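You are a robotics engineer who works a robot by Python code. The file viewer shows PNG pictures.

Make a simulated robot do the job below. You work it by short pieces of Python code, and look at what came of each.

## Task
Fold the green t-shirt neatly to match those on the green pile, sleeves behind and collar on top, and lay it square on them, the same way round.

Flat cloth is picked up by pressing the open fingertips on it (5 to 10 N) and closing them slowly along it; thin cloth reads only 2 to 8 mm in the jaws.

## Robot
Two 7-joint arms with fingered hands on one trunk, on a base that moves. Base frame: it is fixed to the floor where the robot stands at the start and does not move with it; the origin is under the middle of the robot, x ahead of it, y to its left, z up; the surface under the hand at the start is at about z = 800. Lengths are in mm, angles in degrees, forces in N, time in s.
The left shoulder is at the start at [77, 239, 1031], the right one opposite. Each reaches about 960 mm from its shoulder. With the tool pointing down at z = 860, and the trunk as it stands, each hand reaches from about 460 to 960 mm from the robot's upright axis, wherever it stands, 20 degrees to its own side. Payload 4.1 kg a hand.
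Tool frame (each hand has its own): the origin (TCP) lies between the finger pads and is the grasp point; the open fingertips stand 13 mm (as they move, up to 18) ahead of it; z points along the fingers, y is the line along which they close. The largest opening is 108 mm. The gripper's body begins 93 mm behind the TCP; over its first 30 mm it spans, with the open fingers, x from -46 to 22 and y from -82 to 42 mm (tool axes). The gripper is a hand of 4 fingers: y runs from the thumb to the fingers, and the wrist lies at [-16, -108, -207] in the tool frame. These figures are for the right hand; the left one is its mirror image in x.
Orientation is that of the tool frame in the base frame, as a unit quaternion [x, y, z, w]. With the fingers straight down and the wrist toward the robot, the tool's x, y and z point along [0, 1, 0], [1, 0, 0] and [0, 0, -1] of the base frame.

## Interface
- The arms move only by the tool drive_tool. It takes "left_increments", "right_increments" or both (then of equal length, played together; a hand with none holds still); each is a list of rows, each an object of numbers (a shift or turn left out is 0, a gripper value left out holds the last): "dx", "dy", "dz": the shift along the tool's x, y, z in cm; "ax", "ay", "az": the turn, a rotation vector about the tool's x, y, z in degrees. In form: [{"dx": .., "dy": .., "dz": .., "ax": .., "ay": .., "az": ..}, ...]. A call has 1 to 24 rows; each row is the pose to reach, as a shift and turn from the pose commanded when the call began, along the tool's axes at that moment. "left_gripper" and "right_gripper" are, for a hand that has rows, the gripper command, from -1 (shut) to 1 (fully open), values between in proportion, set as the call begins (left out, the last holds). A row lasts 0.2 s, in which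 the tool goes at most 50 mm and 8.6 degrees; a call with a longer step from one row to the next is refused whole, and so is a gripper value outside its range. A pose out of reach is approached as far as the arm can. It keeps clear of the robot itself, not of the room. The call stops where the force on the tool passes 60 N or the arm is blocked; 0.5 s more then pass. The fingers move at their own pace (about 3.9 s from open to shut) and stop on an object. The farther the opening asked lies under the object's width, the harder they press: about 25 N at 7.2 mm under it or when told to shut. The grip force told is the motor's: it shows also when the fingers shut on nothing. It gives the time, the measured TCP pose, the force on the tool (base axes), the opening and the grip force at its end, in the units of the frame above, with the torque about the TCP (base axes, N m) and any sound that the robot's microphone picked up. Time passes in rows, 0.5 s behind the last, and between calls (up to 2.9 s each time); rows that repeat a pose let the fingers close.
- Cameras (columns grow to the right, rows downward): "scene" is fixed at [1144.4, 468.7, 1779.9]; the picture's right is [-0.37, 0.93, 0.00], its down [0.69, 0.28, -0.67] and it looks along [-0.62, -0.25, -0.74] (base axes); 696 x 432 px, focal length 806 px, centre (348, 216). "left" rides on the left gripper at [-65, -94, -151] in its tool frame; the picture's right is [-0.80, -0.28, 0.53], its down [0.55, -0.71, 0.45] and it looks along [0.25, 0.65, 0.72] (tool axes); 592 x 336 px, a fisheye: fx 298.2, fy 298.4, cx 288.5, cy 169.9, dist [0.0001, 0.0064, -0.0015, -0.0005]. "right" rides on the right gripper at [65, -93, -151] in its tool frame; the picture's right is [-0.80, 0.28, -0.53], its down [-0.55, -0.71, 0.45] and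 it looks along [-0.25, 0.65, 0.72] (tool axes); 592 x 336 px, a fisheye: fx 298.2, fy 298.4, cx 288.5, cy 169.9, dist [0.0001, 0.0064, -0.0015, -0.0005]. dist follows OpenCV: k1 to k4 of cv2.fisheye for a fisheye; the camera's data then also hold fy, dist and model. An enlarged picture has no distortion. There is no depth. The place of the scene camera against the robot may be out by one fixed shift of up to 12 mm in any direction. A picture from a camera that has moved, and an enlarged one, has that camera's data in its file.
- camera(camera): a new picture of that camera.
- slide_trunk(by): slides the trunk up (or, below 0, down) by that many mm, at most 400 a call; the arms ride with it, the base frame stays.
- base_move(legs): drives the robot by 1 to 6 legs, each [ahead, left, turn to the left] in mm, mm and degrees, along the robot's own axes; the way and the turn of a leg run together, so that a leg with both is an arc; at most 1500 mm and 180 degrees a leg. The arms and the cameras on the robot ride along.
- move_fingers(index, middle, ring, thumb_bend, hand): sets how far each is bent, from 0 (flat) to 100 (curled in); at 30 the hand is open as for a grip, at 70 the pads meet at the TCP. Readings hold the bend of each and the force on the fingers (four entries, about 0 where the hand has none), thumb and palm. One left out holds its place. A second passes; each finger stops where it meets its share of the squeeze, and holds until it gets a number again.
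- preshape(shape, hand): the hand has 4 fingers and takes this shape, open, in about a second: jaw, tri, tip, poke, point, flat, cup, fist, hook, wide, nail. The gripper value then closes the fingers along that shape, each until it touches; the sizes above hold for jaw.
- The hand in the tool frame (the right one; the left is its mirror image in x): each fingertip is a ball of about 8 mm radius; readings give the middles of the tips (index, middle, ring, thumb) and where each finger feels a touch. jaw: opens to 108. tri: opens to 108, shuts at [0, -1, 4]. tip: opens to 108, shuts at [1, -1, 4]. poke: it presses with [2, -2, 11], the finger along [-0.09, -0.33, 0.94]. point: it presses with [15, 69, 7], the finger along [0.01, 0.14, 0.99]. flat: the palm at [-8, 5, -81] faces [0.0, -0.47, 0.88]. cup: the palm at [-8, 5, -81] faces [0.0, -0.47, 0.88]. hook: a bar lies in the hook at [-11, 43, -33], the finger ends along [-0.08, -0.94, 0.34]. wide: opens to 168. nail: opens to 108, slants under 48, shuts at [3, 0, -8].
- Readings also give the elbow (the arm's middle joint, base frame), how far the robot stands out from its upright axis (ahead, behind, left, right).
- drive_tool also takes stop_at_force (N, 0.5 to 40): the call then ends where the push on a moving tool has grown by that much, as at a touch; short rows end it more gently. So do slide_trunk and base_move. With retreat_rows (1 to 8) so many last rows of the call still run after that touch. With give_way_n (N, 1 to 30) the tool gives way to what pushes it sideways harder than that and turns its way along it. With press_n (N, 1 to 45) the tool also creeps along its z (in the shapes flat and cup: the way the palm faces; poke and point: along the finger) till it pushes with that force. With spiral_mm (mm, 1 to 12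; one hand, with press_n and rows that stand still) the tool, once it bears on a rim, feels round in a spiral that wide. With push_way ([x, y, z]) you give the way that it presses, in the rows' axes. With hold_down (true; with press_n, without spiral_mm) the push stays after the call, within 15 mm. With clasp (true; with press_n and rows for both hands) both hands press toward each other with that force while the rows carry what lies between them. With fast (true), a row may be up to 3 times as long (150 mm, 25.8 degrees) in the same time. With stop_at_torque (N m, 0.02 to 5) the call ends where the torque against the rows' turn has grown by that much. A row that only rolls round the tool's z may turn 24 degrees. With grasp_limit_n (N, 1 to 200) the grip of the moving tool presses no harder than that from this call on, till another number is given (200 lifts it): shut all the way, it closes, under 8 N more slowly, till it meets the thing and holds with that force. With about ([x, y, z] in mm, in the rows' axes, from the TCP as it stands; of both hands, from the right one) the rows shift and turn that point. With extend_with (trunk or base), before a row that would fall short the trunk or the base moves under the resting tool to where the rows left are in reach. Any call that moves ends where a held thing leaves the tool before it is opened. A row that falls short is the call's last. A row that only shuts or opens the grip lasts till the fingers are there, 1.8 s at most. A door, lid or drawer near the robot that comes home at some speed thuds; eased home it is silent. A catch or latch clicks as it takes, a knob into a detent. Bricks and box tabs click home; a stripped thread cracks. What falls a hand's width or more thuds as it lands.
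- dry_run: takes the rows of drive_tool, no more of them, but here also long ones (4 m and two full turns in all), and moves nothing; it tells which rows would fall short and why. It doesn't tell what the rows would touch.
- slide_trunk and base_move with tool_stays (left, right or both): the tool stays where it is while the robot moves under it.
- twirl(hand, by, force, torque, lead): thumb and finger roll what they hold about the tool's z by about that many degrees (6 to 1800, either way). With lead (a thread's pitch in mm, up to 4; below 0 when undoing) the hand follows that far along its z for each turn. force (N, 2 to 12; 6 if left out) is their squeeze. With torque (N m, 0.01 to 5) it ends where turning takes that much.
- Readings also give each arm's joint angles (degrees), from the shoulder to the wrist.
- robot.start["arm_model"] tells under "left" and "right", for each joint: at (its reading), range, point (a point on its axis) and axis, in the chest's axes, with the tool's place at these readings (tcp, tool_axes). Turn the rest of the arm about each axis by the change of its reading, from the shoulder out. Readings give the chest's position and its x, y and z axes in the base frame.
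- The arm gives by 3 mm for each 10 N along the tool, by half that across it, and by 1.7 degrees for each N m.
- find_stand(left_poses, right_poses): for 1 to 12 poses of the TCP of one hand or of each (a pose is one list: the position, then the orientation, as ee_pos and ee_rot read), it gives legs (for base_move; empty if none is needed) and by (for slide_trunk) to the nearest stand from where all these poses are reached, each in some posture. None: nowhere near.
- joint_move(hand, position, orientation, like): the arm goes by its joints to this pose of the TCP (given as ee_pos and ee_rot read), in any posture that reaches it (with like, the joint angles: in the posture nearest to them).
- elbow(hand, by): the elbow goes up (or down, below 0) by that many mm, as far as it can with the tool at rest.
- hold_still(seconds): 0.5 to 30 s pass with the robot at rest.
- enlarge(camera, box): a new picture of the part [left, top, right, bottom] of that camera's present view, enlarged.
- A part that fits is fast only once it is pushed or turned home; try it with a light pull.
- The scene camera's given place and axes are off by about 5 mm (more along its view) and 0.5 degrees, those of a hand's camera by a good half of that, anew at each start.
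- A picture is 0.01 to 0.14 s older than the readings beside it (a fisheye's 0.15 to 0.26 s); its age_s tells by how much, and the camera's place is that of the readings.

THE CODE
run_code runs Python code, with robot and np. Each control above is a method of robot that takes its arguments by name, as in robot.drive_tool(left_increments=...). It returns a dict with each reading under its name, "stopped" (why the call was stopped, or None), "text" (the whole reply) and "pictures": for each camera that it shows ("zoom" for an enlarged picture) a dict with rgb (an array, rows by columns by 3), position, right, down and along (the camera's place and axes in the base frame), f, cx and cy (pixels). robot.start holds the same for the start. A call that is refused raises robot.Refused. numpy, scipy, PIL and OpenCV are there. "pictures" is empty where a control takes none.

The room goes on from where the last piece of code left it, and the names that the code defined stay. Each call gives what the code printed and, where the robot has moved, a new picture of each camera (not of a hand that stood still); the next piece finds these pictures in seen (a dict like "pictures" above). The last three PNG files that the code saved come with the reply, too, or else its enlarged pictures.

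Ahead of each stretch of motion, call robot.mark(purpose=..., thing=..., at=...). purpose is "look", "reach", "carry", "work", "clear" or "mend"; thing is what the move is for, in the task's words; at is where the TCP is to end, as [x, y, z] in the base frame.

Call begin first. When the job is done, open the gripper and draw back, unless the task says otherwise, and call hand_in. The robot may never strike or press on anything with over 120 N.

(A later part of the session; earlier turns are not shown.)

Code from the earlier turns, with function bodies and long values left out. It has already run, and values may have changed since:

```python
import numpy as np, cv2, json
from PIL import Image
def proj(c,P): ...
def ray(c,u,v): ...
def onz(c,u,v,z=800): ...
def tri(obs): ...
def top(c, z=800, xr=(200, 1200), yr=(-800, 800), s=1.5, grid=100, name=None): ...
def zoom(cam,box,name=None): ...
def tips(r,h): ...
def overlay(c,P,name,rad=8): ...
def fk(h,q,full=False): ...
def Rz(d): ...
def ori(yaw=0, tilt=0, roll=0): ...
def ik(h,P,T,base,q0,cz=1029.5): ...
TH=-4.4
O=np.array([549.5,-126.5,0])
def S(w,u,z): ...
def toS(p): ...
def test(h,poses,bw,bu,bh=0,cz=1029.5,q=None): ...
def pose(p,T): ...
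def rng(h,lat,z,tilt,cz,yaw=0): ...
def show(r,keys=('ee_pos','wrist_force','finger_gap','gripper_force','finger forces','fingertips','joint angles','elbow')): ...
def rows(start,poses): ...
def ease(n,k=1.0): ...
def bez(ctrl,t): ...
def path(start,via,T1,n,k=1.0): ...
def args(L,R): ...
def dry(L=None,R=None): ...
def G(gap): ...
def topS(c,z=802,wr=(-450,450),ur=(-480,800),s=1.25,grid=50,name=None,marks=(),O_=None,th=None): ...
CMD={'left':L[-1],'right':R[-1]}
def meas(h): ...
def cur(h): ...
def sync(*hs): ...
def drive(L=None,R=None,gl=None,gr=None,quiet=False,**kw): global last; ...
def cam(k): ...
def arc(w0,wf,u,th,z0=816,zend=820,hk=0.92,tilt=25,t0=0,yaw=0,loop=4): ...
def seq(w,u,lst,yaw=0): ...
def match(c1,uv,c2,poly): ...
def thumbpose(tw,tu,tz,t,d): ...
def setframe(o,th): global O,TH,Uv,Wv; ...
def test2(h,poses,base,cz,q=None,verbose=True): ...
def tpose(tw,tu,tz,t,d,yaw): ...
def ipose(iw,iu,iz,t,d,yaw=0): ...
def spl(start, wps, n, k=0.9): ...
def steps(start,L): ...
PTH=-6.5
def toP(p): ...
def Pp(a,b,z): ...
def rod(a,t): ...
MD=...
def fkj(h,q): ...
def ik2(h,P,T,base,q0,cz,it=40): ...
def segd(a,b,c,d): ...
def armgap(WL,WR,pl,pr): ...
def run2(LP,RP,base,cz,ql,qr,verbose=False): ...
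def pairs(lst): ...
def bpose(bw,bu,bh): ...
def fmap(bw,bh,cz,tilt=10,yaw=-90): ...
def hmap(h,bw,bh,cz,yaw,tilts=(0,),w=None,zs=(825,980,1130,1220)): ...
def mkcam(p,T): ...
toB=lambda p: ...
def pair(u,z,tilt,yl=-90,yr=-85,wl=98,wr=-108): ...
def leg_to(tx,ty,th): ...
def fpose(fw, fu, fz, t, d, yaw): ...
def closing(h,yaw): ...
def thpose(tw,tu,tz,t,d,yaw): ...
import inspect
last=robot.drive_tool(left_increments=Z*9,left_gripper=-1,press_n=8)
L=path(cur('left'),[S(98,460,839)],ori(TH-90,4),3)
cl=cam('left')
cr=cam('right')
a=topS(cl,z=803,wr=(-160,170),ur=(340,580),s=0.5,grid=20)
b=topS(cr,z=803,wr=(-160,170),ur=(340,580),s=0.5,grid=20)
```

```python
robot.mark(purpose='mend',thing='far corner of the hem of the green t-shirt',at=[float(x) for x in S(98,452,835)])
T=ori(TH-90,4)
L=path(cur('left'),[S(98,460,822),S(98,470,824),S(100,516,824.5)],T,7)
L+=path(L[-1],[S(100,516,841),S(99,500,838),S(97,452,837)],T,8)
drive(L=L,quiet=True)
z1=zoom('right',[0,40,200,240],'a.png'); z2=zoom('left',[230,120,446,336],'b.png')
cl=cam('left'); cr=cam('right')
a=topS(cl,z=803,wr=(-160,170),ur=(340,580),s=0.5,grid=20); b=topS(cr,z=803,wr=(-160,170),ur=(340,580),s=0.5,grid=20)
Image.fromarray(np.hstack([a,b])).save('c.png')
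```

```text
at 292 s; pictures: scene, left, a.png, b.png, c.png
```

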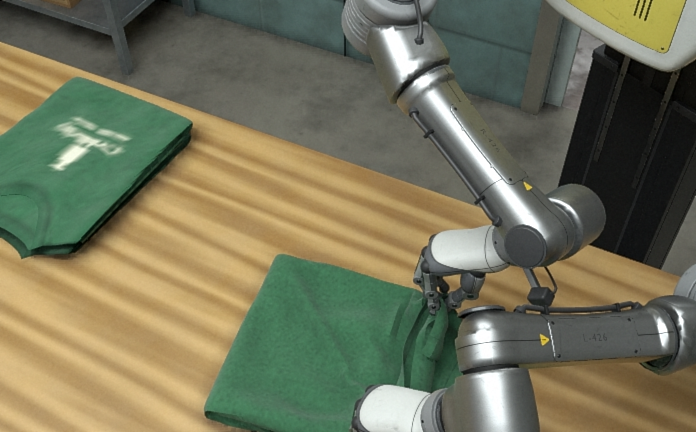

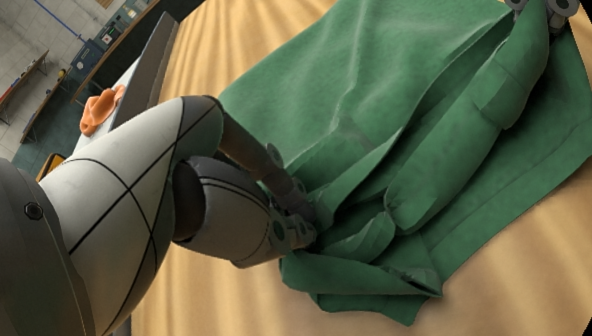

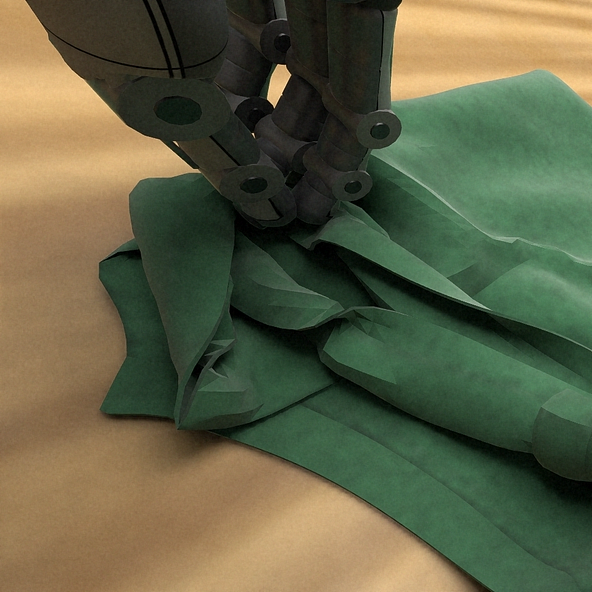

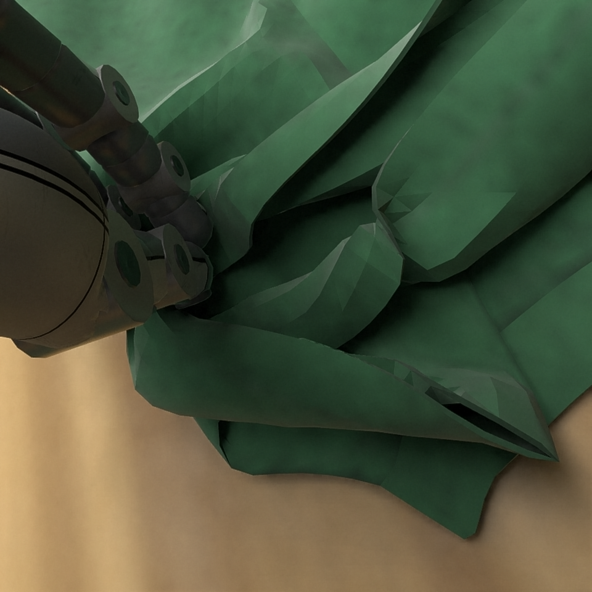

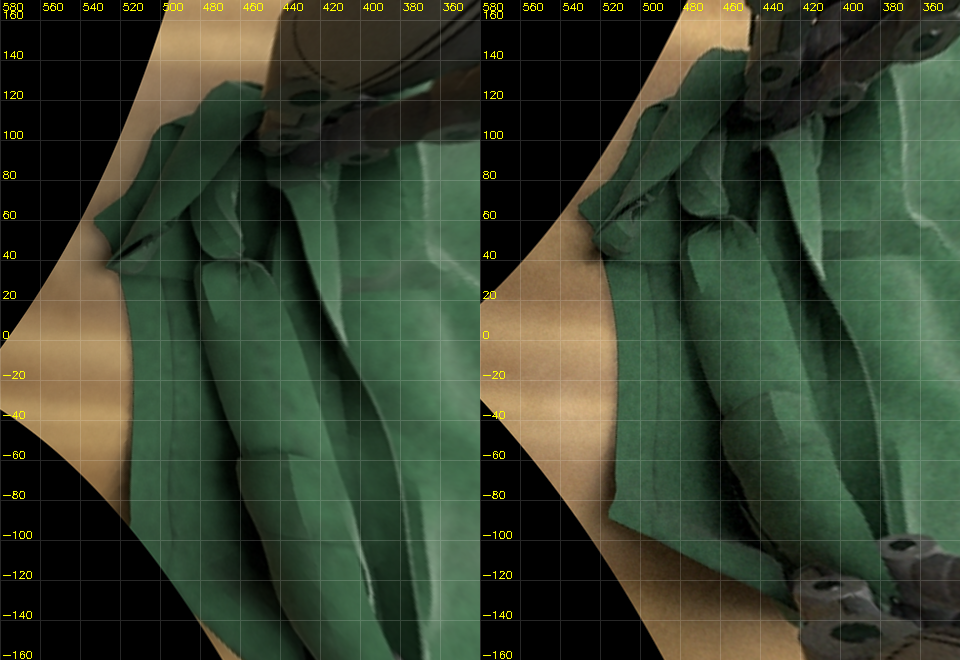

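```python
pR,TR=cur('right')
pr=S(-112,497,832)
R=path(cur('right'),[S(-108,485,868),pr],TR,7)
dry(R=R)
robot.mark(purpose='mend',thing='near corner of the hem of the green t-shirt',at=[float(x) for x in pr])
drive(R=R)
cl=cam('left'); cr=cam('right')
a=topS(cl,z=805,wr=(-180,170),ur=(340,600),s=0.55,grid=20); b=topS(cr,z=805,wr=(-180,170),ur=(340,600),s=0.55,grid=20)
Image.fromarray(np.hstack([a,b])).save('c.png')
z1=zoom('right',[0,20,310,330],'a.png'); z2=zoom('left',[262,0,592,330],'b.png')
```

```text
right hand would fall short: row 4, 5, 6, 7 (row 4: the arm would meet the other arm; short by 9.0 mm and 0.0 degrees; another posture of the arm reaches the last pose; with extend_with the robot looks for a place from which the rows are in reach)
right fingertips at the last pose, as now bent (base frame): [[500.0, 386.0, 827.0], [479.0, 384.0, 828.0], [460.0, 386.0, 830.0], [489.0, 397.0, 827.0]]
t 297.3 stopped None base [5.6, 501.2, -30.5] chest z 1271.4
left S [ 96.7 453.1 834. ] z-axis [-0.007, -0.064, -0.998] yaw -92.2
    {'ee_pos': [695.4, 337.5, 834.0], 'wrist_force': [0.1, 0.3, -0.9], 'finger_gap': 0.0, 'gripper_force': 25.0, 'finger forces': [0.0, 0.1, 0.0, 0.0, 0.0, 0.0], 'fingertips': [[-8.0, 9.8, 3.9], [11.3, 5.5, 5.5], [27.5, 0.9, 1.0], [-2.0, -1.9, 3.1]], 'joint angles': [30.3, 26.4, -16.8, 86.7, 59.7, -74.6, -38.1], 'elbow': [454.0, 680.0, 992.0]}
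right S [-108.2  477.2  859.1] z-axis [0.003, -0.104, -0.995] yaw -84.3
    {'ee_pos': [491.6, 369.4, 859.1], 'wrist_force': [1.9, -1.2, 0.3], 'finger_gap': 0.0, 'gripper_force': 25.1, 'finger forces': [0.0, 0.0, 0.1, 0.1, 0.0, 0.1], 'fingertips': [[10.5, 4.2, 5.0], [-10.7, 3.9, 4.3], [-28.9, -0.1, 0.9], [1.0, -7.5, 2.3]], 'joint angles': [83.2, -6.0, -93.2, 67.5, -119.8, 106.0, -34.1], 'elbow': [337.0, 221.0, 1197.0]}
at 298 s; pictures: scene, right, c.png, a.png, b.png
```

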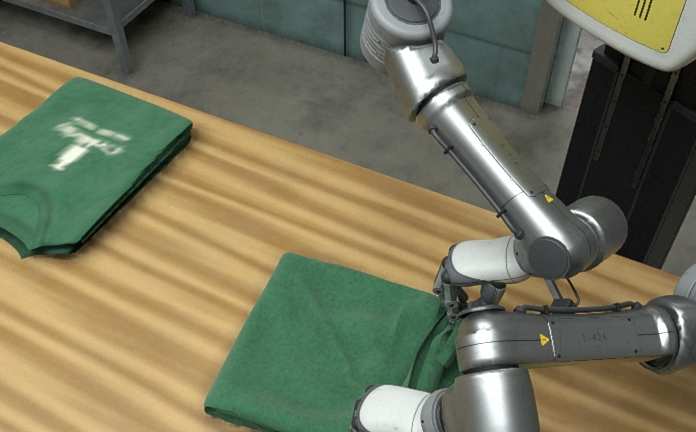

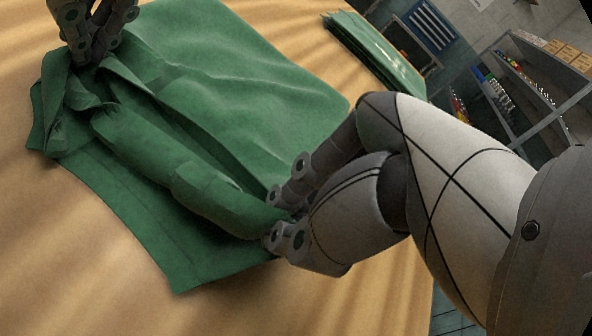

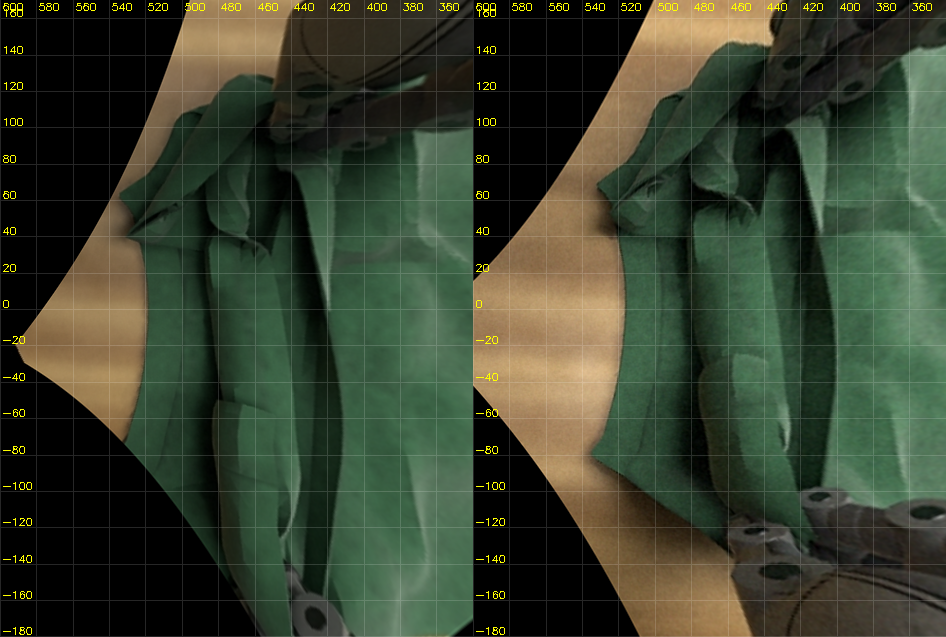

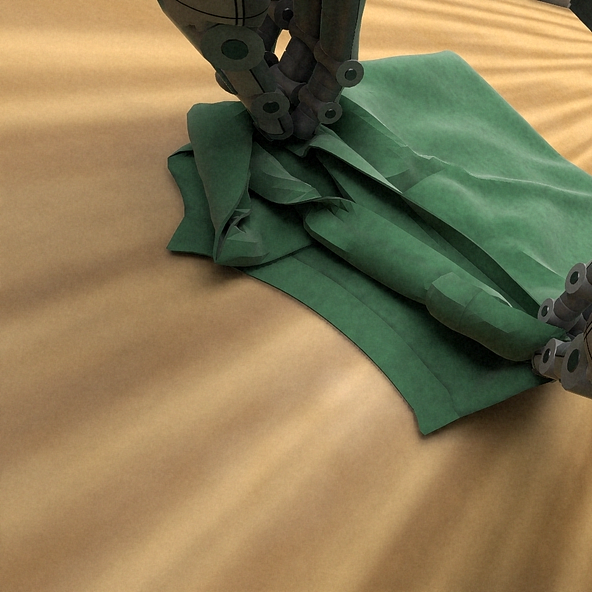

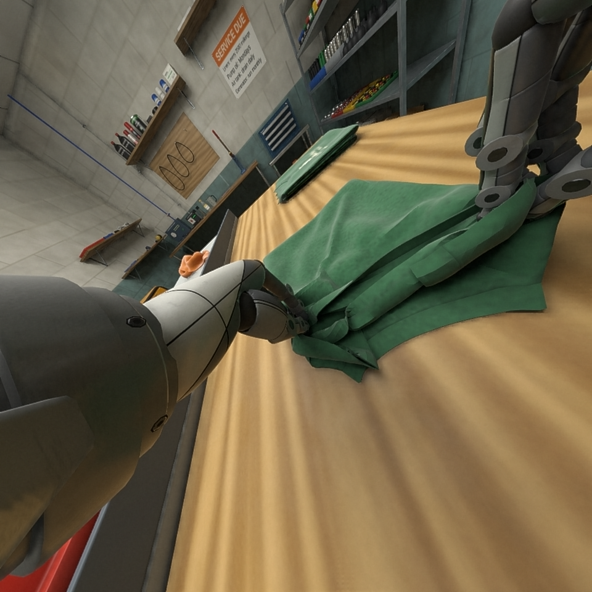

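```python
sync('right'); p,T=cur('right'); CMD['right']=(p+[0,0,0.7],T)
TL=ori(TH-90,4); TR=cur('right')[1]
L=path(cur('left'),[S(99,490,845),S(102,516,830)],TL,7)
R=path(cur('right'),[S(-110,480,850),S(-113,490,830)],TR,7)
dry(L,R)
L2=path(L[-1],[S(102,522,850),S(100,530,890)],TL,8); R2=path(R[-1],[S(-113,496,850),S(-113,510,890)],TR,8)
print(robot.dry_run(**args(L+L2,R+R2))['text'])
```

```text
every row is in reach
left fingertips at the last pose, as now bent (base frame): [[695.0, 391.0, 825.0], [714.0, 395.0, 823.0], [731.0, 399.0, 827.0], [701.0, 403.0, 825.0]]
right fingertips at the last pose, as now bent (base frame): [[499.0, 380.0, 825.0], [478.0, 378.0, 826.0], [460.0, 380.0, 829.0], [488.0, 391.0, 826.0]]
every row is in reach
left fingertips at the last pose, as now bent (base frame): [[693.0, 405.0, 885.0], [713.0, 409.0, 883.0], [730.0, 413.0, 887.0], [700.0, 417.0, 885.0]]
right fingertips at the last pose, as now bent (base frame): [[499.0, 400.0, 885.0], [479.0, 398.0, 886.0], [460.0, 400.0, 889.0], [488.0, 411.0, 886.0]]
at 298 s; pictures: scene
```

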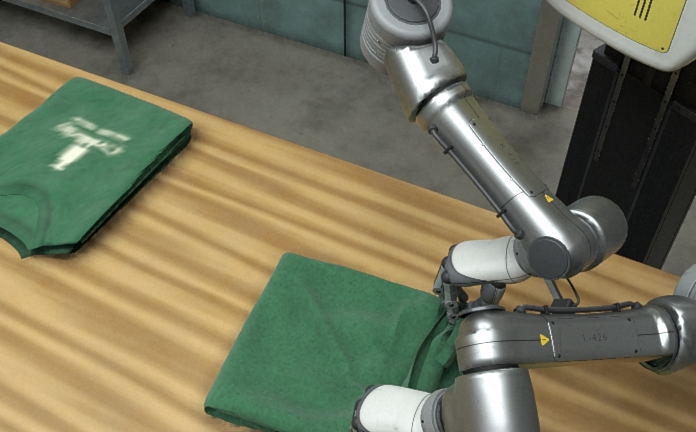

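```python
robot.mark(purpose='mend',thing='hem of the green t-shirt',at=[float(x) for x in L[-1][0]])
drive(L=L,R=R,quiet=True)
L2=[cur('left')]*4+path(cur('left'),[S(102,522,850),S(100,530,890)],TL,7); R2=[cur('right')]*4+path(cur('right'),[S(-113,496,850),S(-113,510,890)],TR,7)
drive(L=L2,R=R2,gl=G(44),gr=G(44))
cl=cam('left'); cr=cam('right')
a=topS(cl,z=805,wr=(-180,170),ur=(340,600),s=0.55,grid=20); b=topS(cr,z=805,wr=(-180,170),ur=(340,600),s=0.55,grid=20)
Image.fromarray(np.hstack([a,b])).save('c.png')
z1=zoom('right',[0,20,310,330],'a.png'); z2=zoom('left',[230,20,540,330],'b.png')
```

```text
t 303.9 stopped None base [5.6, 501.2, -30.5] chest z 1270.8
left S [100.2 531.2 888.1] z-axis [-0.005, -0.064, -0.998] yaw -92.2
    {'ee_pos': [701.9, 415.4, 888.1], 'wrist_force': [0.5, -1.5, -2.0], 'finger_gap': 45.6, 'gripper_force': 0.1, 'finger forces': [0.1, 0.0, 0.0, 0.0, 0.0, 0.0], 'fingertips': [[-8.6, 29.7, 4.7], [9.6, 30.9, 4.3], [28.0, 29.8, 0.7], [3.4, -29.7, 2.9]], 'joint angles': [26.2, 34.2, -9.9, 96.9, 66.2, -81.9, -36.7], 'elbow': [456.0, 740.0, 1003.0]}
right S [-112.8  510.7  889.9] z-axis [0.003, -0.104, -0.995] yaw -84.3
    {'ee_pos': [488.3, 403.1, 889.9], 'wrist_force': [1.2, -0.5, -0.5], 'finger_gap': 43.7, 'gripper_force': 0.0, 'finger forces': [0.0, 0.0, 0.0, 0.0, 0.1, 0.0], 'fingertips': [[7.6, 29.1, 4.8], [-9.9, 30.3, 4.7], [-28.5, 29.5, 0.3], [-2.6, -30.2, 3.0]], 'joint angles': [84.1, -8.6, -87.9, 67.6, -120.9, 111.5, -34.2], 'elbow': [340.0, 240.0, 1201.1]}
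at 304 s; pictures: scene, right, left, c.png, a.png, b.png
```

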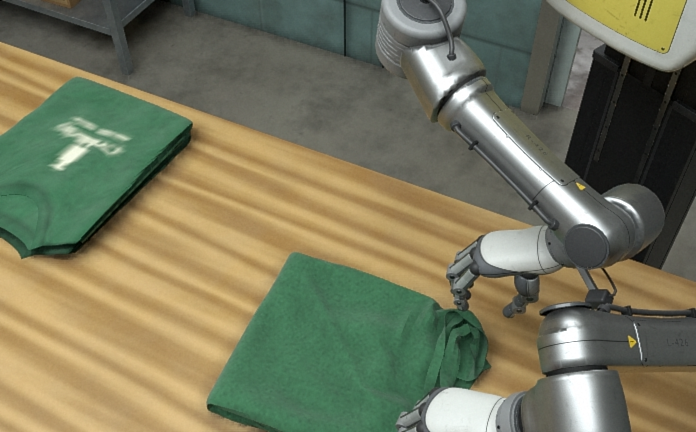

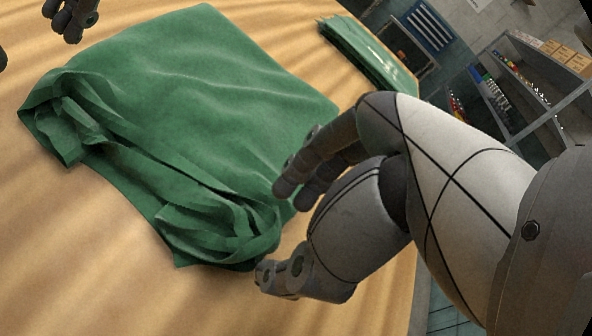

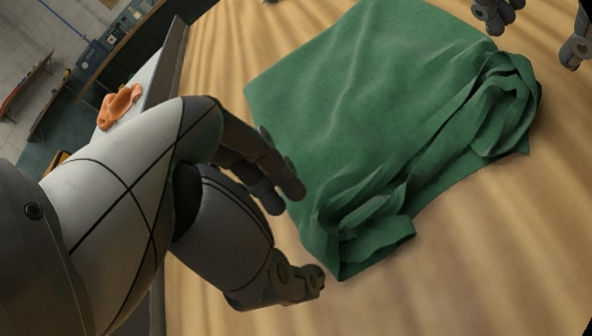

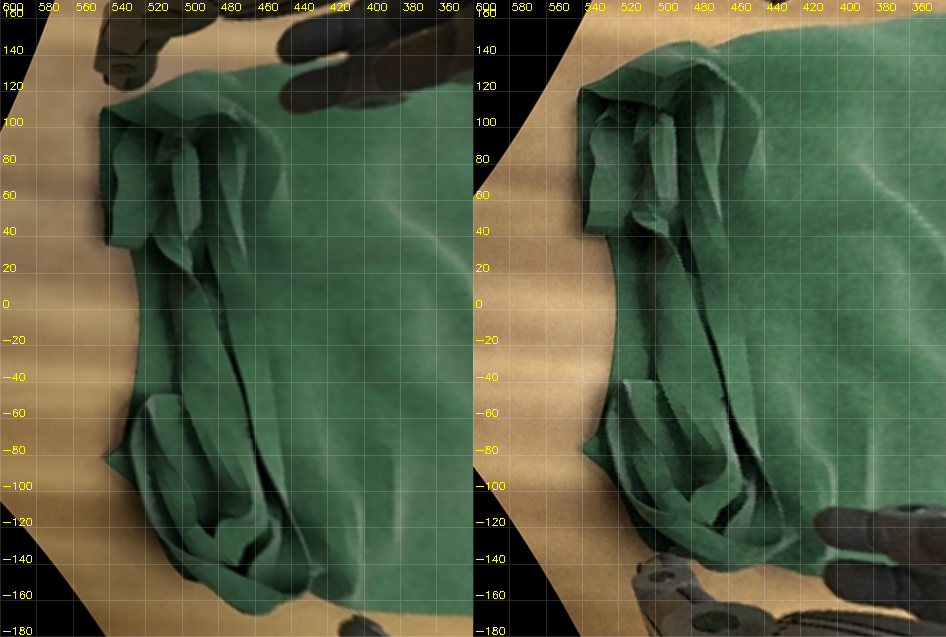

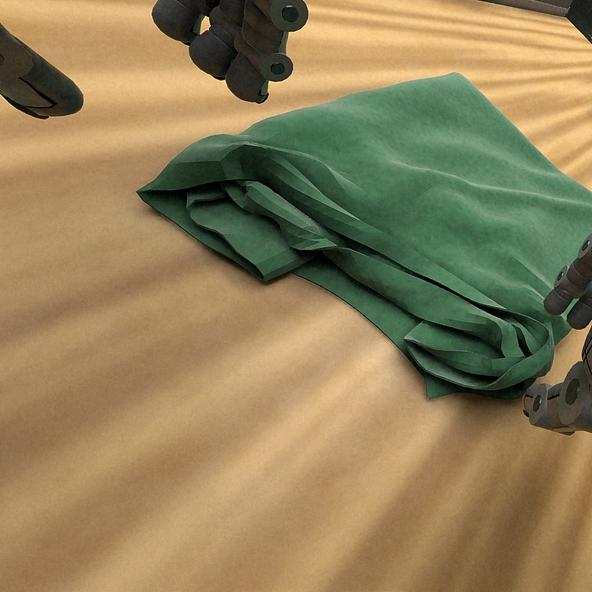

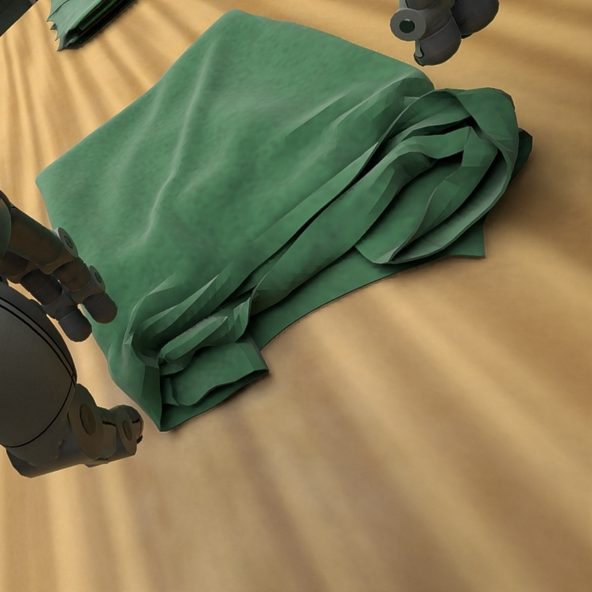

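```python
z1=zoom('right',[140,150,300,290],'a.png'); z2=zoom('right',[5,55,155,205],'b.png'); z3=zoom('left',[400,30,560,190],'c.png')
z4=zoom('left',[290,150,440,300]); z5=zoom('scene',[390,280,510,410])
```

```text
at 304 s; pictures: a.png, b.png, c.png
```

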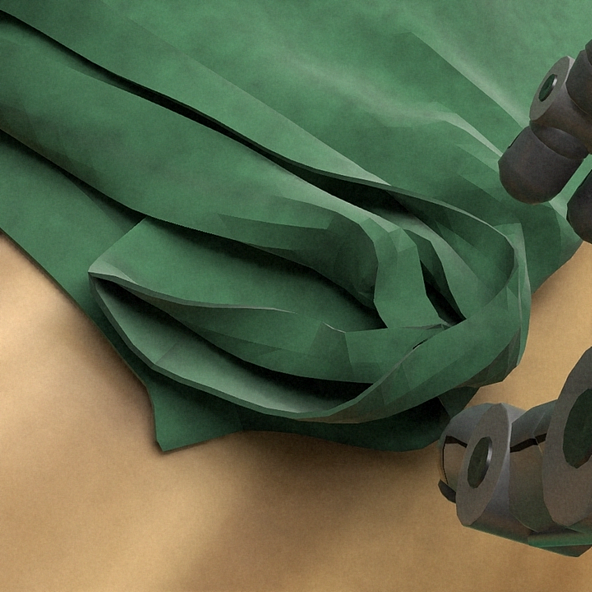

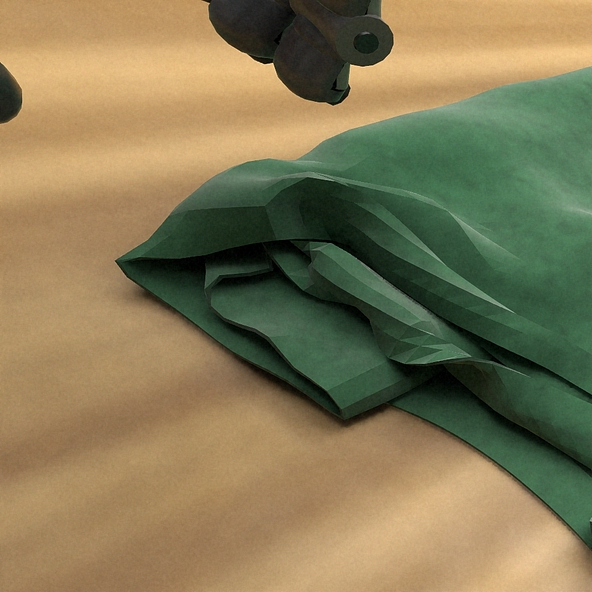

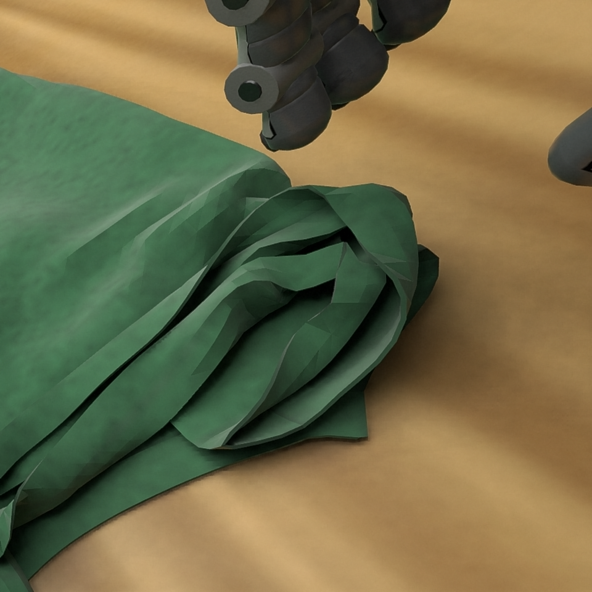

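```python
Image.fromarray(z4['rgb']).save('a.png'); Image.fromarray(z5['rgb']).save('b.png')
cs=cam('scene'); topS(cs,z=815,wr=(-220,200),ur=(120,620),s=0.6,grid=50,name='c.png')
```

```text
at 304 s; pictures: a.png, b.png, c.png
```

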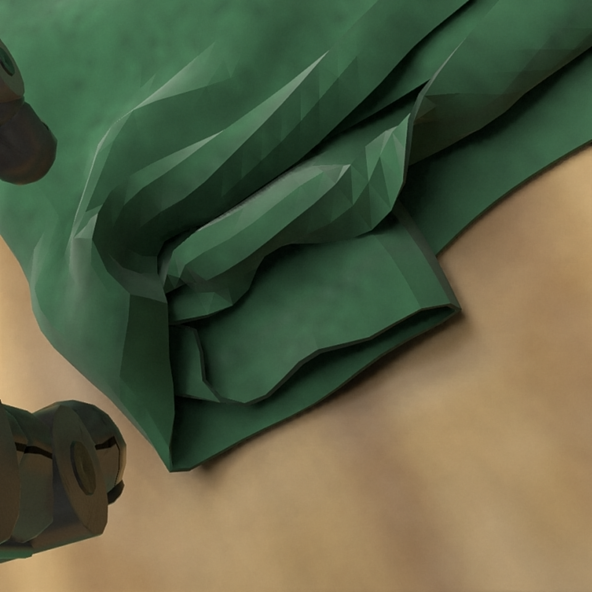

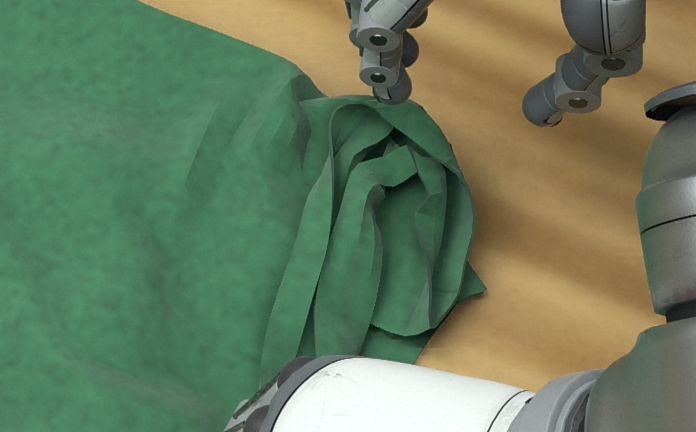

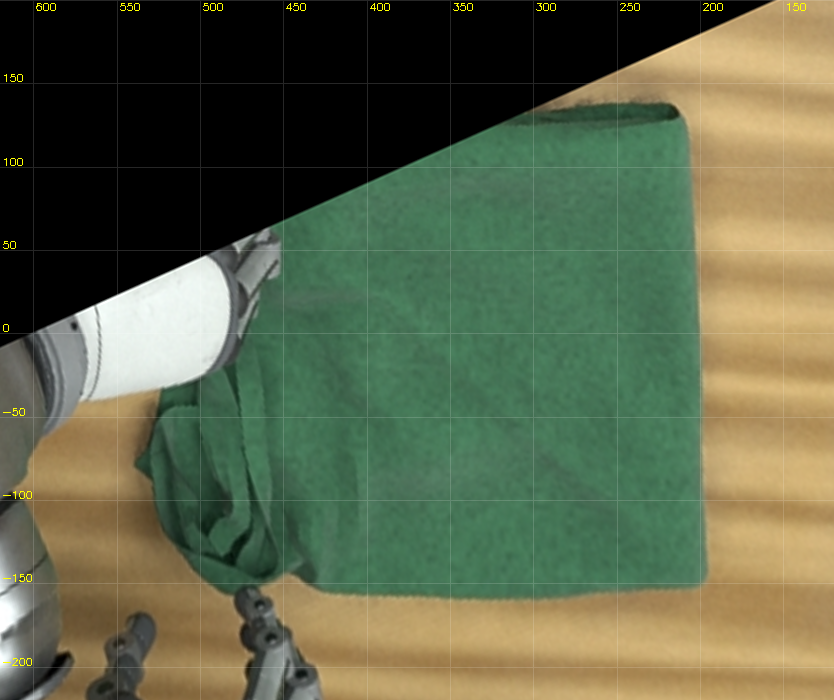

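```python
print('O',O,'TH',TH,'base in S',toS([5.6,501.2,0]))
for uv in [(185,10),(330,45),(440,80),(545,112),(128,72),(0,30),(60,20)]:
    print(uv,toS(onz(cs,*uv,0)))
for uv in [(0,43),(200,112),(400,183),(470,207),(690,287)]:
    print('edge',uv,toS(onz(cs,*uv,800)))
topS(cs,z=800,wr=(-520,200),ur=(-480,800),s=1.3,grid=50,name='a.png')
topS(cs,z=0,wr=(-2200,-300),ur=(-1500,1500),s=3.2,grid=200,name='b.png')
print(robot.start['arm_model']['right']); print(MD['left']['rg'],MD['right']['rg'])
```

```text
O [ 581.4 -111.6    0. ] TH -2.1999999999999997 base in S [-598.9  590.2    0. ]
(185, 10) [-1642.8 -1066.6     0. ]
(330, 45) [-1667.9  -460.6     0. ]
(440, 80) [-1640.6   -22.5     0. ]
(545, 112) [-1623.7   357.7     0. ]
(128, 72) [-1231.1 -1046.4     0. ]
(0, 30) [-1246.5 -1630.2     0. ]
(60, 20) [-1391.2 -1465.3     0. ]
edge (0, 43) [-407.8 -597.   800. ]
edge (200, 112) [-389.8 -115.7  800. ]
edge (400, 183) [-370.4  290.1  800. ]
edge (470, 207) [-366.1  416.2  800. ]
edge (690, 287) [-345.2  772.8  800. ]
{'at': [97.76, 52.51, -55.43, 105.64, -103.8, 98.55, -108.68], 'range': [[-66.0, 170.0], [-23.0, 147.0], [-147.0, 147.0], [2.0, 144.0], [-164.0, 164.0], [-115.0, 115.0], [-172.0, 172.0]], 'point': [[66.5, -167.1, 0.3], [88.0, -233.4, 23.8], [180.8, -293.2, 55.8], [409.6, -406.6, 143.0], [454.6, -316.5, 187.9], [441.7, -85.4, 220.7], [475.1, -85.3, 176.9]], 'axis': [[-0.001, -0.9558, 0.2942], [0.1381, -0.2915, -0.9466], [0.8075, -0.5202, 0.278], [-0.4391, -0.2154, 0.8722], [0.1616, 0.9361, 0.3125], [-0.7535, 0.3215, -0.5735], [0.6062, 0.0021, -0.7953]], 'slides': [False, False, False, False, False, False, False], 'tcp': [551.1, -68.6, 14.3], 'tool_axes': [[-0.0002, 1.0, 0.0025], [1.0, 0.0001, 0.0055], [0.0055, 0.0025, -1.0]]}
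[[ -66.  170.]
 [ -23.  147.]
 [-147.  147.]
 [   2.  144.]
 [-164.  164.]
 [-115.  115.]
 [-172.  172.]] [[ -66.  170.]
 [ -23.  147.]
 [-147.  147.]
 [   2.  144.]
 [-164.  164.]
 [-115.  115.]
 [-172.  172.]]
at 304 s; pictures: a.png, b.png
```

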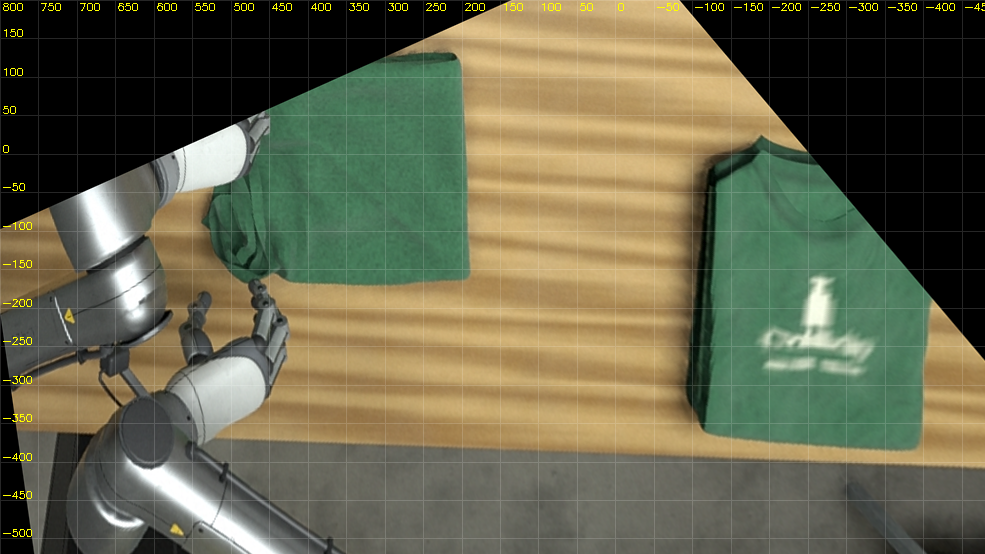

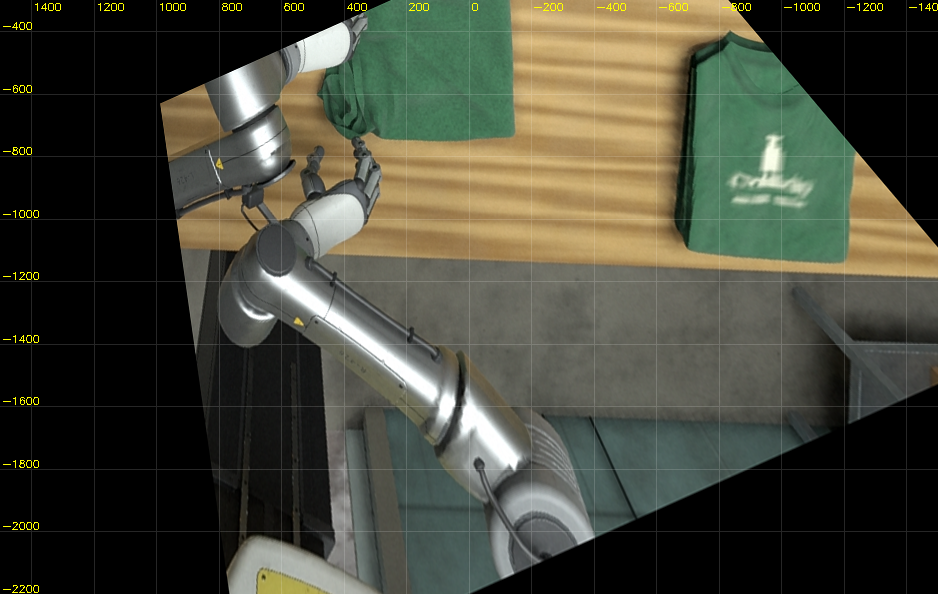

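```python
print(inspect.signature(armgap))
ql0=np.array(last['left_joint angles']); qr0=np.array(last['right_joint angles'])
b0=tuple(last['robot x, y, heading'])
print('blocked case',run2([(S(96.7,453,834),ori(TH-90,4))],[(S(-108,477,859),ori(TH-82,6))],b0,1271,ql0,qr0)[:4])
def rotplan(c0,c1,aL,aR,yL,yR,ang=87.4,n=12,z=816):
    LP=[];RP=[]
    for e in np.r_[0,ease(n,0.8)]:
        c=np.array(c0)*(1-e)+np.array(c1)*e; t=np.radians(ang*e); d=np.array([-np.sin(t),np.cos(t)])
        LP.append((S(*(c+aL*d),z),ori(TH+yL+ang*e,0))); RP.append((S(*(c+aR*d),z),ori(TH+yR+ang*e,0)))
    return LP,RP
for bw,bu,bh in [(-750,380,0),(-800,380,0),(-800,330,0),(-850,350,0)]:
  for cz in (1271,1150):
    B=bpose(bw,bu,bh)
    L1=path(cur('left'),[S(-8,519,880)],ori(TH-80,-3),4)+[(S(-8,519,811),ori(TH-80,-3))]
    R1=path((cur('right')[0],cur('right')[1]),[S(-10,262,880)],ori(TH,0),4)+[(S(-10,262,816),ori(TH,0))]
    r=run2(L1[3:],R1[3:],B,cz,ql0,np.array([30,25,10,90,-70,-70,40.]))
    r2=run2(L1[3:],R1[3:],B,cz,ql0,qr0)
    out=[]
    for rr in (r,r2):
        LP,RP=rotplan((-10,358),(-268,bu-30),65,-110,-80,0)
        out.append((rr[:4],run2(LP,RP,B,cz,rr[4],rr[5])[:4],np.round(rr[5]).tolist()))
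    print(bw,bu,bh,cz,out)
```

```text
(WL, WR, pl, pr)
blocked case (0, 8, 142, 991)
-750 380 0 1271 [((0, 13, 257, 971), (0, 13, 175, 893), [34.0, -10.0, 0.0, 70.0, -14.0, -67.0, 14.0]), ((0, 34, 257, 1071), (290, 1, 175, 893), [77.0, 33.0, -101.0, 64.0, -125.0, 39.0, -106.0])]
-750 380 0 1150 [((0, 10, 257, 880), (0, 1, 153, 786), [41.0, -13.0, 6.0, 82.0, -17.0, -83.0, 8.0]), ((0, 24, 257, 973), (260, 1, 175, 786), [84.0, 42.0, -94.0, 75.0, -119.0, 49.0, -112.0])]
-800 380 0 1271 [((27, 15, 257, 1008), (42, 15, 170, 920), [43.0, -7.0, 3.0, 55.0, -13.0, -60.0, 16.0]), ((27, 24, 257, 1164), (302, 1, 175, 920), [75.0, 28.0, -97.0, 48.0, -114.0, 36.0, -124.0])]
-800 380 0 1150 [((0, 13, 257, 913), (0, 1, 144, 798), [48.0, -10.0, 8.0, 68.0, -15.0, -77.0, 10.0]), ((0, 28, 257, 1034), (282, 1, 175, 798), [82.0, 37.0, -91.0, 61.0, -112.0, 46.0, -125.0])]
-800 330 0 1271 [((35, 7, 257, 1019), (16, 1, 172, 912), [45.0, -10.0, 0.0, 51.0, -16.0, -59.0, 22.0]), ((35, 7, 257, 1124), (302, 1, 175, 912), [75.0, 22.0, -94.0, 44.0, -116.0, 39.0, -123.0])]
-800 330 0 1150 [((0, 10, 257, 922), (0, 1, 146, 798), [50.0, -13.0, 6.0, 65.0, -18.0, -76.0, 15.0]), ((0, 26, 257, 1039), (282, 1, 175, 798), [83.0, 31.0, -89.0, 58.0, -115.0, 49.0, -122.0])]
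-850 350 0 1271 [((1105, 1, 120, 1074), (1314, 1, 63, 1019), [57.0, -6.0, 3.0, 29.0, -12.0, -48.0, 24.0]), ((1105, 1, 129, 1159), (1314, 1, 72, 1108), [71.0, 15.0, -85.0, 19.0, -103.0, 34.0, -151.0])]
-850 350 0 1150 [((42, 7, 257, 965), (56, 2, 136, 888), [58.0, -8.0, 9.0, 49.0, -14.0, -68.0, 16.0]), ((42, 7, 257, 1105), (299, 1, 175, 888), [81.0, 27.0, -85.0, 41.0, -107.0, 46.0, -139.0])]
at 304 s; pictures: none, as the robot has not moved
```

```python
def one(h,PP,B,cz,q):
    worst=0;mm=999;ez=9999;Q=[]
    for p,T in PP:
        q,e,W,m=ik2(h,p,T,B,q,cz); worst=max(worst,e); mm=min(mm,m); ez=min(ez,W[3][2]); Q.append(q)
    return round(worst),round(mm),round(ez),np.array(Q)
B=bpose(-760,370,0)
for cz in (1271,1200):
  for yR in (-70,-50,-30):
    R1=path(cur('right'),[S(-10,262,880)],ori(TH+yR,0),6)[2:]+[(S(-10,262,816),ori(TH+yR,0))]
    a=one('right',R1,B,cz,qr0)
    LP,RP=rotplan((-10,358),(-268,340),65,-110,-80,yR)
    b=one('right',RP,B,cz,a[3][-1]); print('R',cz,yR,a[:3],b[:3],np.round(b[3][0]),np.round(b[3][-1]))
  for yL in (-100,-80,-60):
    L1=path(cur('left'),[S(-8,519,880)],ori(TH+yL,-3),6)[2:]+[(S(-8,519,811),ori(TH+yL,-3))]
    a=one('left',L1,B,cz,ql0)
    LP,RP=rotplan((-10,358),(-268,340),65,-110,yL,0)
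    b=one('left',LP,B,cz,a[3][-1]); print('L',cz,yL,a[:3],b[:3],np.round(b[3][0]),np.round(b[3][-1]))
# edge grasp + lift + lay-down for both branches
qA={'left':np.array([34,-10,0,70,14,-67,-14.]),'right':np.array([34,-10,0,70,-14,-67,14.])}
qB={'left':np.array([77,33,101,64,125,39,106.]),'right':np.array([77,33,-101,64,-125,39,-106.])}
for h,s in (('left',1),('right',-1)):
  for nm,q in (('A',qA[h]),('B',qB[h])):
    for cz in (1271,1400):
      B2=bpose(-960,340,-2.6)
      G_=[(S(w,340+s*105,z),ori(TH-2.6,t)) for w,z,t in [(-330,880,10),(-400,850,30),(-420,810,50),(-378,822,50),(-330,900,40),(-260,1010,25),(-230,1100,10),(-230,1170,0)]]
      a=one(h,G_,B2,cz,q)
      pb=Pp(-590,0,0); B3=(pb[0],pb[1],PTH)
      D_=[(Pp(a_,s*105,z),ori(PTH,t)) for a_,z,t in [(-100,1170,0),(-170,1140,-5),(-120,1070,-15),(-30,980,-30),(50,905,-42),(98,865,-50),(160,870,-50),(170,950,-30)]]
      b=one(h,D_,B3,cz,a[3][-1]); print(h,nm,cz,a[:3],b[:3],np.round(a[3][3]),np.round(b[3][1]),np.round(b[3][5]))
```

```text
R 1271 -70 (0, 19, 1171) (0, 22, 1173) [  75.   12.  -87.   29. -124.   80.  -69.] [  79.   34. -102.   92. -142.   47.  -93.]
R 1271 -50 (0, 22, 1185) (0, 29, 1187) [  75.   20.  -90.   47. -126.   72.  -75.] [  80.   37. -106.   89. -134.   29. -116.]
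R 1271 -30 (0, 25, 1197) (50, 1, 1199) [  75.   26.  -92.   57. -129.   61.  -86.] [  75.   39. -106.   80.  -90.   15. -171.]
L 1271 -100 (262, 1, 1143) (54, 23, 901) [ 65.  10. -45.  28.  90. -74. -85.] [ 11.  11. -62. 117. -15. -90.  52.]
L 1271 -80 (102, 20, 1109) (0, 16, 897) [ 59.  16. -47.  45.  84. -62. -58.] [ 10.   5. -62. 111. -24. -99.  67.]
L 1271 -60 (4, 23, 1088) (0, 6, 899) [ 53.  22. -52.  62.  69. -51. -23.] [  11.   -2.  -62.  104.  -30. -109.   81.]
R 1200 -70 (0, 12, 1147) (0, 27, 1148) [  80.   19.  -86.   42. -121.   88.  -66.] [  83.   39.  -97.   99. -135.   52.  -99.]
R 1200 -50 (0, 16, 1159) (0, 34, 1161) [  80.   26.  -88.   56. -124.   79.  -75.] [  83.   42.  -99.   95. -125.   34. -125.]
R 1200 -30 (0, 20, 1169) (30, 1, 1170) [  79.   32.  -90.   65. -126.   68.  -87.] [  82.   44. -104.   87.  -90.   20. -171.]
L 1200 -100 (26, 21, 1087) (0, 12, 848) [ 69.  13. -41.  32.  89. -79. -80.] [  20.   11.  -63.  126.   -9. -103.   56.]
L 1200 -80 (6, 26, 1052) (0, 2, 844) [ 60.  21. -44.  58.  81. -67. -48.] [  20.    6.  -65.  120.  -17. -113.   70.]
L 1200 -60 (0, 33, 986) (0, 4, 834) [ 49.  15. -28.  70.  52. -71. -26.] [   6.  -13.  -53.  109.  -43. -111.   63.]
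left A 1271 (0, 1, 903) (268, 1, 1020) [-15. -22.  -7.  97. -29.   2.   7.] [  54.  -22.    0.  137.  -76. -114.  -37.] [ 71.   4. -36.  18.  50. -93.  22.]
left A 1400 (0, 1, 1043) (147, 1, 1064) [ -7. -22.   4.  71. -20.  22.  -3.] [  13.  -22.  -23.  138.  -39. -114.   -4.] [ 69. -17. -79.   3.  96. -79.  -1.]
left B 1271 (301, 1, 1177) (766, 1, 1201) [ 88. -22. 146. 120. 163.  85.  41.] [168. -22. 146. 143. 112.  74.  96.] [ 83.  -2. 131.  28.  69.  80. 170.]
left B 1400 (345, 1, 1204) (807, 1, 1241) [ 68. -20. 146.  88. 163.  92.  10.] [139. -22. 146. 143. 150.  82.  84.] [ 67.  -2. 104.  29.  91.  78. 164.]
right A 1271 (58, 1, 909) (268, 1, 1021) [-14. -22.  -8.  96. -19.   1. -10.] [  54.  -22.    1.  137.  -77. -114.  -38.] [ 71.   3. -32.  18.  46. -93.  21.]
right A 1400 (94, 1, 1044) (1058, 1, 1059) [ -6. -22.  -3.  72.   2.  20. -24.] [  13.  -22.  -22.  138.  -39. -114.   -5.] [ 169.  -22.  -34.    3.  122. -114. -171.]
right B 1271 (235, 1, 1176) (393, 1, 1102) [  86.   -3. -146.   96. -163.  107.  -12.] [ 168.   13. -146.  139. -145.    9.   -2.] [  84.    3. -146.    9. -163.  -84.   13.]
right B 1400 (71, 1, 1194) (327, 1, 1225) [  66.   -7. -146.   70. -163.   98.  -15.] [ 128.   31. -130.  137. -128.   50.  -36.] [  72.   -3. -146.    3. -163.  -80.   19.]
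at 304 s; pictures: none, as the robot has not moved
```

```python
res=[]
for bw in (-700,-730,-760):
 for bu,bh in ((380,0),(430,0),(430,-10),(480,-10)):
  for cz in (1271,):
   for yL,yR in ((-70,-55),(-85,-55)):
    B=bpose(bw,bu,bh)
    R1=path(cur('right'),[S(-10,262,880)],ori(TH+yR,0),6)[2:]+[(S(-10,262,816),ori(TH+yR,0))]
    L1=path(cur('left'),[S(-8,519,880)],ori(TH+yL,-3),6)[2:]+[(S(-8,519,811),ori(TH+yL,-3))]
    a=run2(L1,R1,B,cz,ql0,qr0)
    LP,RP=rotplan((-10,358),(-268,340),65,-110,yL,yR)
    b=run2(LP,RP,B,cz,a[4],a[5]); print(bw,bu,bh,cz,yL,yR,a[:4],b[:4])
print()
qa=np.array([20,10,-30,100,-30,-70,20.])
for ba in (-720,-680,-640,-600):
 for cz in (1250,1340,1430):
  for roll in (0,12):
   out=[]
   for t0,t1 in ((15,-25),(15,-35),(5,-45)):
    pb=Pp(ba,0,0); B3=(pb[0],pb[1],PTH)
    D_=[(Pp(-175+273*e,105,1135-270*e),ori(PTH,t0+(t1-t0)*e,-roll)) for e in np.linspace(0,1,7)]
    b=one('left',[D_[0]]*2+D_,B3,cz,qa); out.append(b[:3])
   print(ba,cz,roll,out)
print(ori(0,0,-12)[:,2])
```

```text
-700 380 0 1271 -70 -55 (0, 15, 171, 1012) (0, 10, 165, 891)
-700 380 0 1271 -85 -55 (0, 15, 169, 1034) (0, 14, 165, 889)
-700 430 0 1271 -70 -55 (0, 15, 172, 1011) (0, 7, 165, 896)
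-700 430 0 1271 -85 -55 (0, 15, 172, 1033) (0, 11, 165, 893)
-700 430 -10 1271 -70 -55 (0, 18, 172, 991) (0, 8, 165, 890)
-700 430 -10 1271 -85 -55 (0, 18, 172, 1010) (0, 11, 165, 890)
-700 480 -10 1271 -70 -55 (0, 19, 172, 990) (0, 5, 165, 896)
-700 480 -10 1271 -85 -55 (0, 19, 172, 1009) (0, 8, 165, 893)
-730 380 0 1271 -70 -55 (0, 17, 159, 1034) (0, 10, 165, 893)
-730 380 0 1271 -85 -55 (0, 17, 152, 1059) (0, 13, 165, 891)
-730 430 0 1271 -70 -55 (0, 18, 169, 1033) (0, 7, 165, 900)
-730 430 0 1271 -85 -55 (0, 18, 162, 1059) (0, 10, 165, 896)
-730 430 -10 1271 -70 -55 (0, 21, 172, 1007) (0, 8, 165, 893)
-730 430 -10 1271 -85 -55 (0, 21, 172, 1028) (0, 12, 165, 890)
-730 480 -10 1271 -70 -55 (0, 22, 172, 1007) (0, 5, 165, 899)
-730 480 -10 1271 -85 -55 (0, 22, 172, 1028) (0, 9, 165, 895)
-760 380 0 1271 -70 -55 (1341, 1, 54, 1171) (1354, 1, 40, 1185)
-760 380 0 1271 -85 -55 (49, 21, 121, 1121) (0, 17, 165, 900)
-760 430 0 1271 -70 -55 (22, 21, 140, 1098) (0, 9, 165, 908)
-760 430 0 1271 -85 -55 (1336, 1, 82, 1174) (1309, 1, 41, 1191)
-760 430 -10 1271 -70 -55 (0, 17, 170, 1027) (0, 9, 165, 895)
-760 430 -10 1271 -85 -55 (0, 17, 166, 1051) (0, 12, 165, 893)
-760 480 -10 1271 -70 -55 (0, 25, 172, 1028) (0, 5, 165, 903)
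-760 480 -10 1271 -85 -55 (0, 25, 172, 1053) (0, 9, 165, 899)

-720 1250 0 [(21, 1, 985), (138, 1, 990), (258, 1, 1023)]
-720 1250 12 [(46, 1, 978), (81, 1, 978), (185, 1, 1018)]
-720 1340 0 [(404, 1, 1005), (420, 1, 1005), (853, 1, 1035)]
-720 1340 12 [(178, 8, 999), (297, 8, 999), (276, 1, 1020)]
-720 1430 0 [(103, 1, 1062), (274, 17, 1062), (364, 11, 1076)]
-720 1430 12 [(927, 1, 1058), (262, 13, 1058), (353, 14, 1071)]
-680 1250 0 [(57, 1, 975), (57, 1, 980), (255, 1, 1013)]
-680 1250 12 [(75, 1, 973), (75, 1, 977), (182, 1, 1019)]
-680 1340 0 [(6, 3, 997), (57, 3, 997), (138, 1, 1033)]
-680 1340 12 [(0, 2, 991), (66, 2, 991), (946, 1, 1019)]
-680 1430 0 [(71, 1, 1055), (919, 1, 1055), (295, 1, 1068)]
-680 1430 12 [(222, 7, 1052), (102, 1, 1052), (310, 9, 1063)]
-640 1250 0 [(99, 1, 964), (99, 1, 970), (188, 1, 1004)]
-640 1250 12 [(114, 1, 960), (114, 1, 973), (244, 1, 1009)]
-640 1340 0 [(0, 1, 991), (8, 1, 991), (171, 1, 1023)]
-640 1340 12 [(34, 1, 989), (34, 1, 989), (69, 1, 1024)]
-640 1430 0 [(9, 6, 1051), (197, 6, 1051), (911, 1, 1061)]
-640 1430 12 [(1, 2, 1049), (48, 2, 1049), (340, 4, 1057)]
-600 1250 0 [(138, 1, 952), (138, 1, 961), (229, 1, 992)]
-600 1250 12 [(175, 1, 946), (175, 1, 962), (282, 1, 1002)]
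-600 1340 0 [(28, 1, 995), (28, 1, 995), (67, 1, 1014)]
-600 1340 12 [(69, 1, 996), (69, 1, 996), (70, 1, 1015)]
-600 1430 0 [(0, 2, 1049), (11, 2, 1049), (360, 1, 1056)]
-600 1430 12 [(33, 1, 1051), (33, 1, 1051), (110, 1, 1055)]
[ 0.  -0.2 -1. ]
at 304 s; pictures: none, as the robot has not moved
```

```python
B=bpose(-715,400,-5); leg=leg_to(*B); print(B,leg)
robot.mark(purpose='mend',thing='hem half of the green t-shirt',at=[float(x) for x in S(-10,262,816)])
last=robot.base_move(legs=[leg]); sync(); show(last)
print(toS([*last['robot x, y, heading'][:2],0]))
cl=cam('left'); cr=cam('right'); cs=cam('scene')
a=topS(cl,z=803,wr=(-180,170),ur=(340,600),s=0.55,grid=20); b=topS(cr,z=803,wr=(-180,170),ur=(340,600),s=0.55,grid=20)
Image.fromarray(np.hstack([a,b])).save('c.png')
```

```text
(np.float64(-117.75160037135063), np.float64(315.5747585269751), -7.199999999999999) [-57.1550130150036, -217.01587860745363, 23.3]
t 306.2 stopped None base [-120.4, 315.1, -6.7] chest z 1270.8
left S [-49.6 623.9 887.6] z-axis [0.018, -0.062, -0.998] yaw -68.8
    {'ee_pos': [555.8, 513.8, 887.6], 'wrist_force': [1.2, 0.7, 0.5], 'finger_gap': 45.6, 'gripper_force': 0.1, 'finger forces': [0.0, 0.0, 0.0, 0.0, 0.0, 0.0], 'fingertips': [[-8.6, 29.7, 4.7], [9.6, 30.9, 4.3], [28.0, 29.8, 0.7], [3.4, -29.7, 2.9]], 'joint angles': [26.3, 34.1, -9.9, 96.8, 66.2, -81.9, -36.8], 'elbow': [202.0, 714.0, 1003.0]}
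right S [-237.   520.7  889.5] z-axis [0.045, -0.094, -0.995] yaw -60.9
    {'ee_pos': [364.5, 417.8, 889.5], 'wrist_force': [1.7, -0.7, 0.9], 'finger_gap': 43.7, 'gripper_force': 0.1, 'finger forces': [0.0, 0.0, 0.0, 0.0, 0.0, 0.0], 'fingertips': [[7.6, 29.1, 4.8], [-9.9, 30.3, 4.7], [-28.5, 29.5, 0.3], [-2.6, -30.2, 3.0]], 'joint angles': [84.1, -8.6, -88.0, 67.6, -120.9, 111.5, -34.2], 'elbow': [293.0, 209.0, 1201.0]}
[-717.6  399.4    0. ]
at 306 s; pictures: scene, right, left, c.png
```

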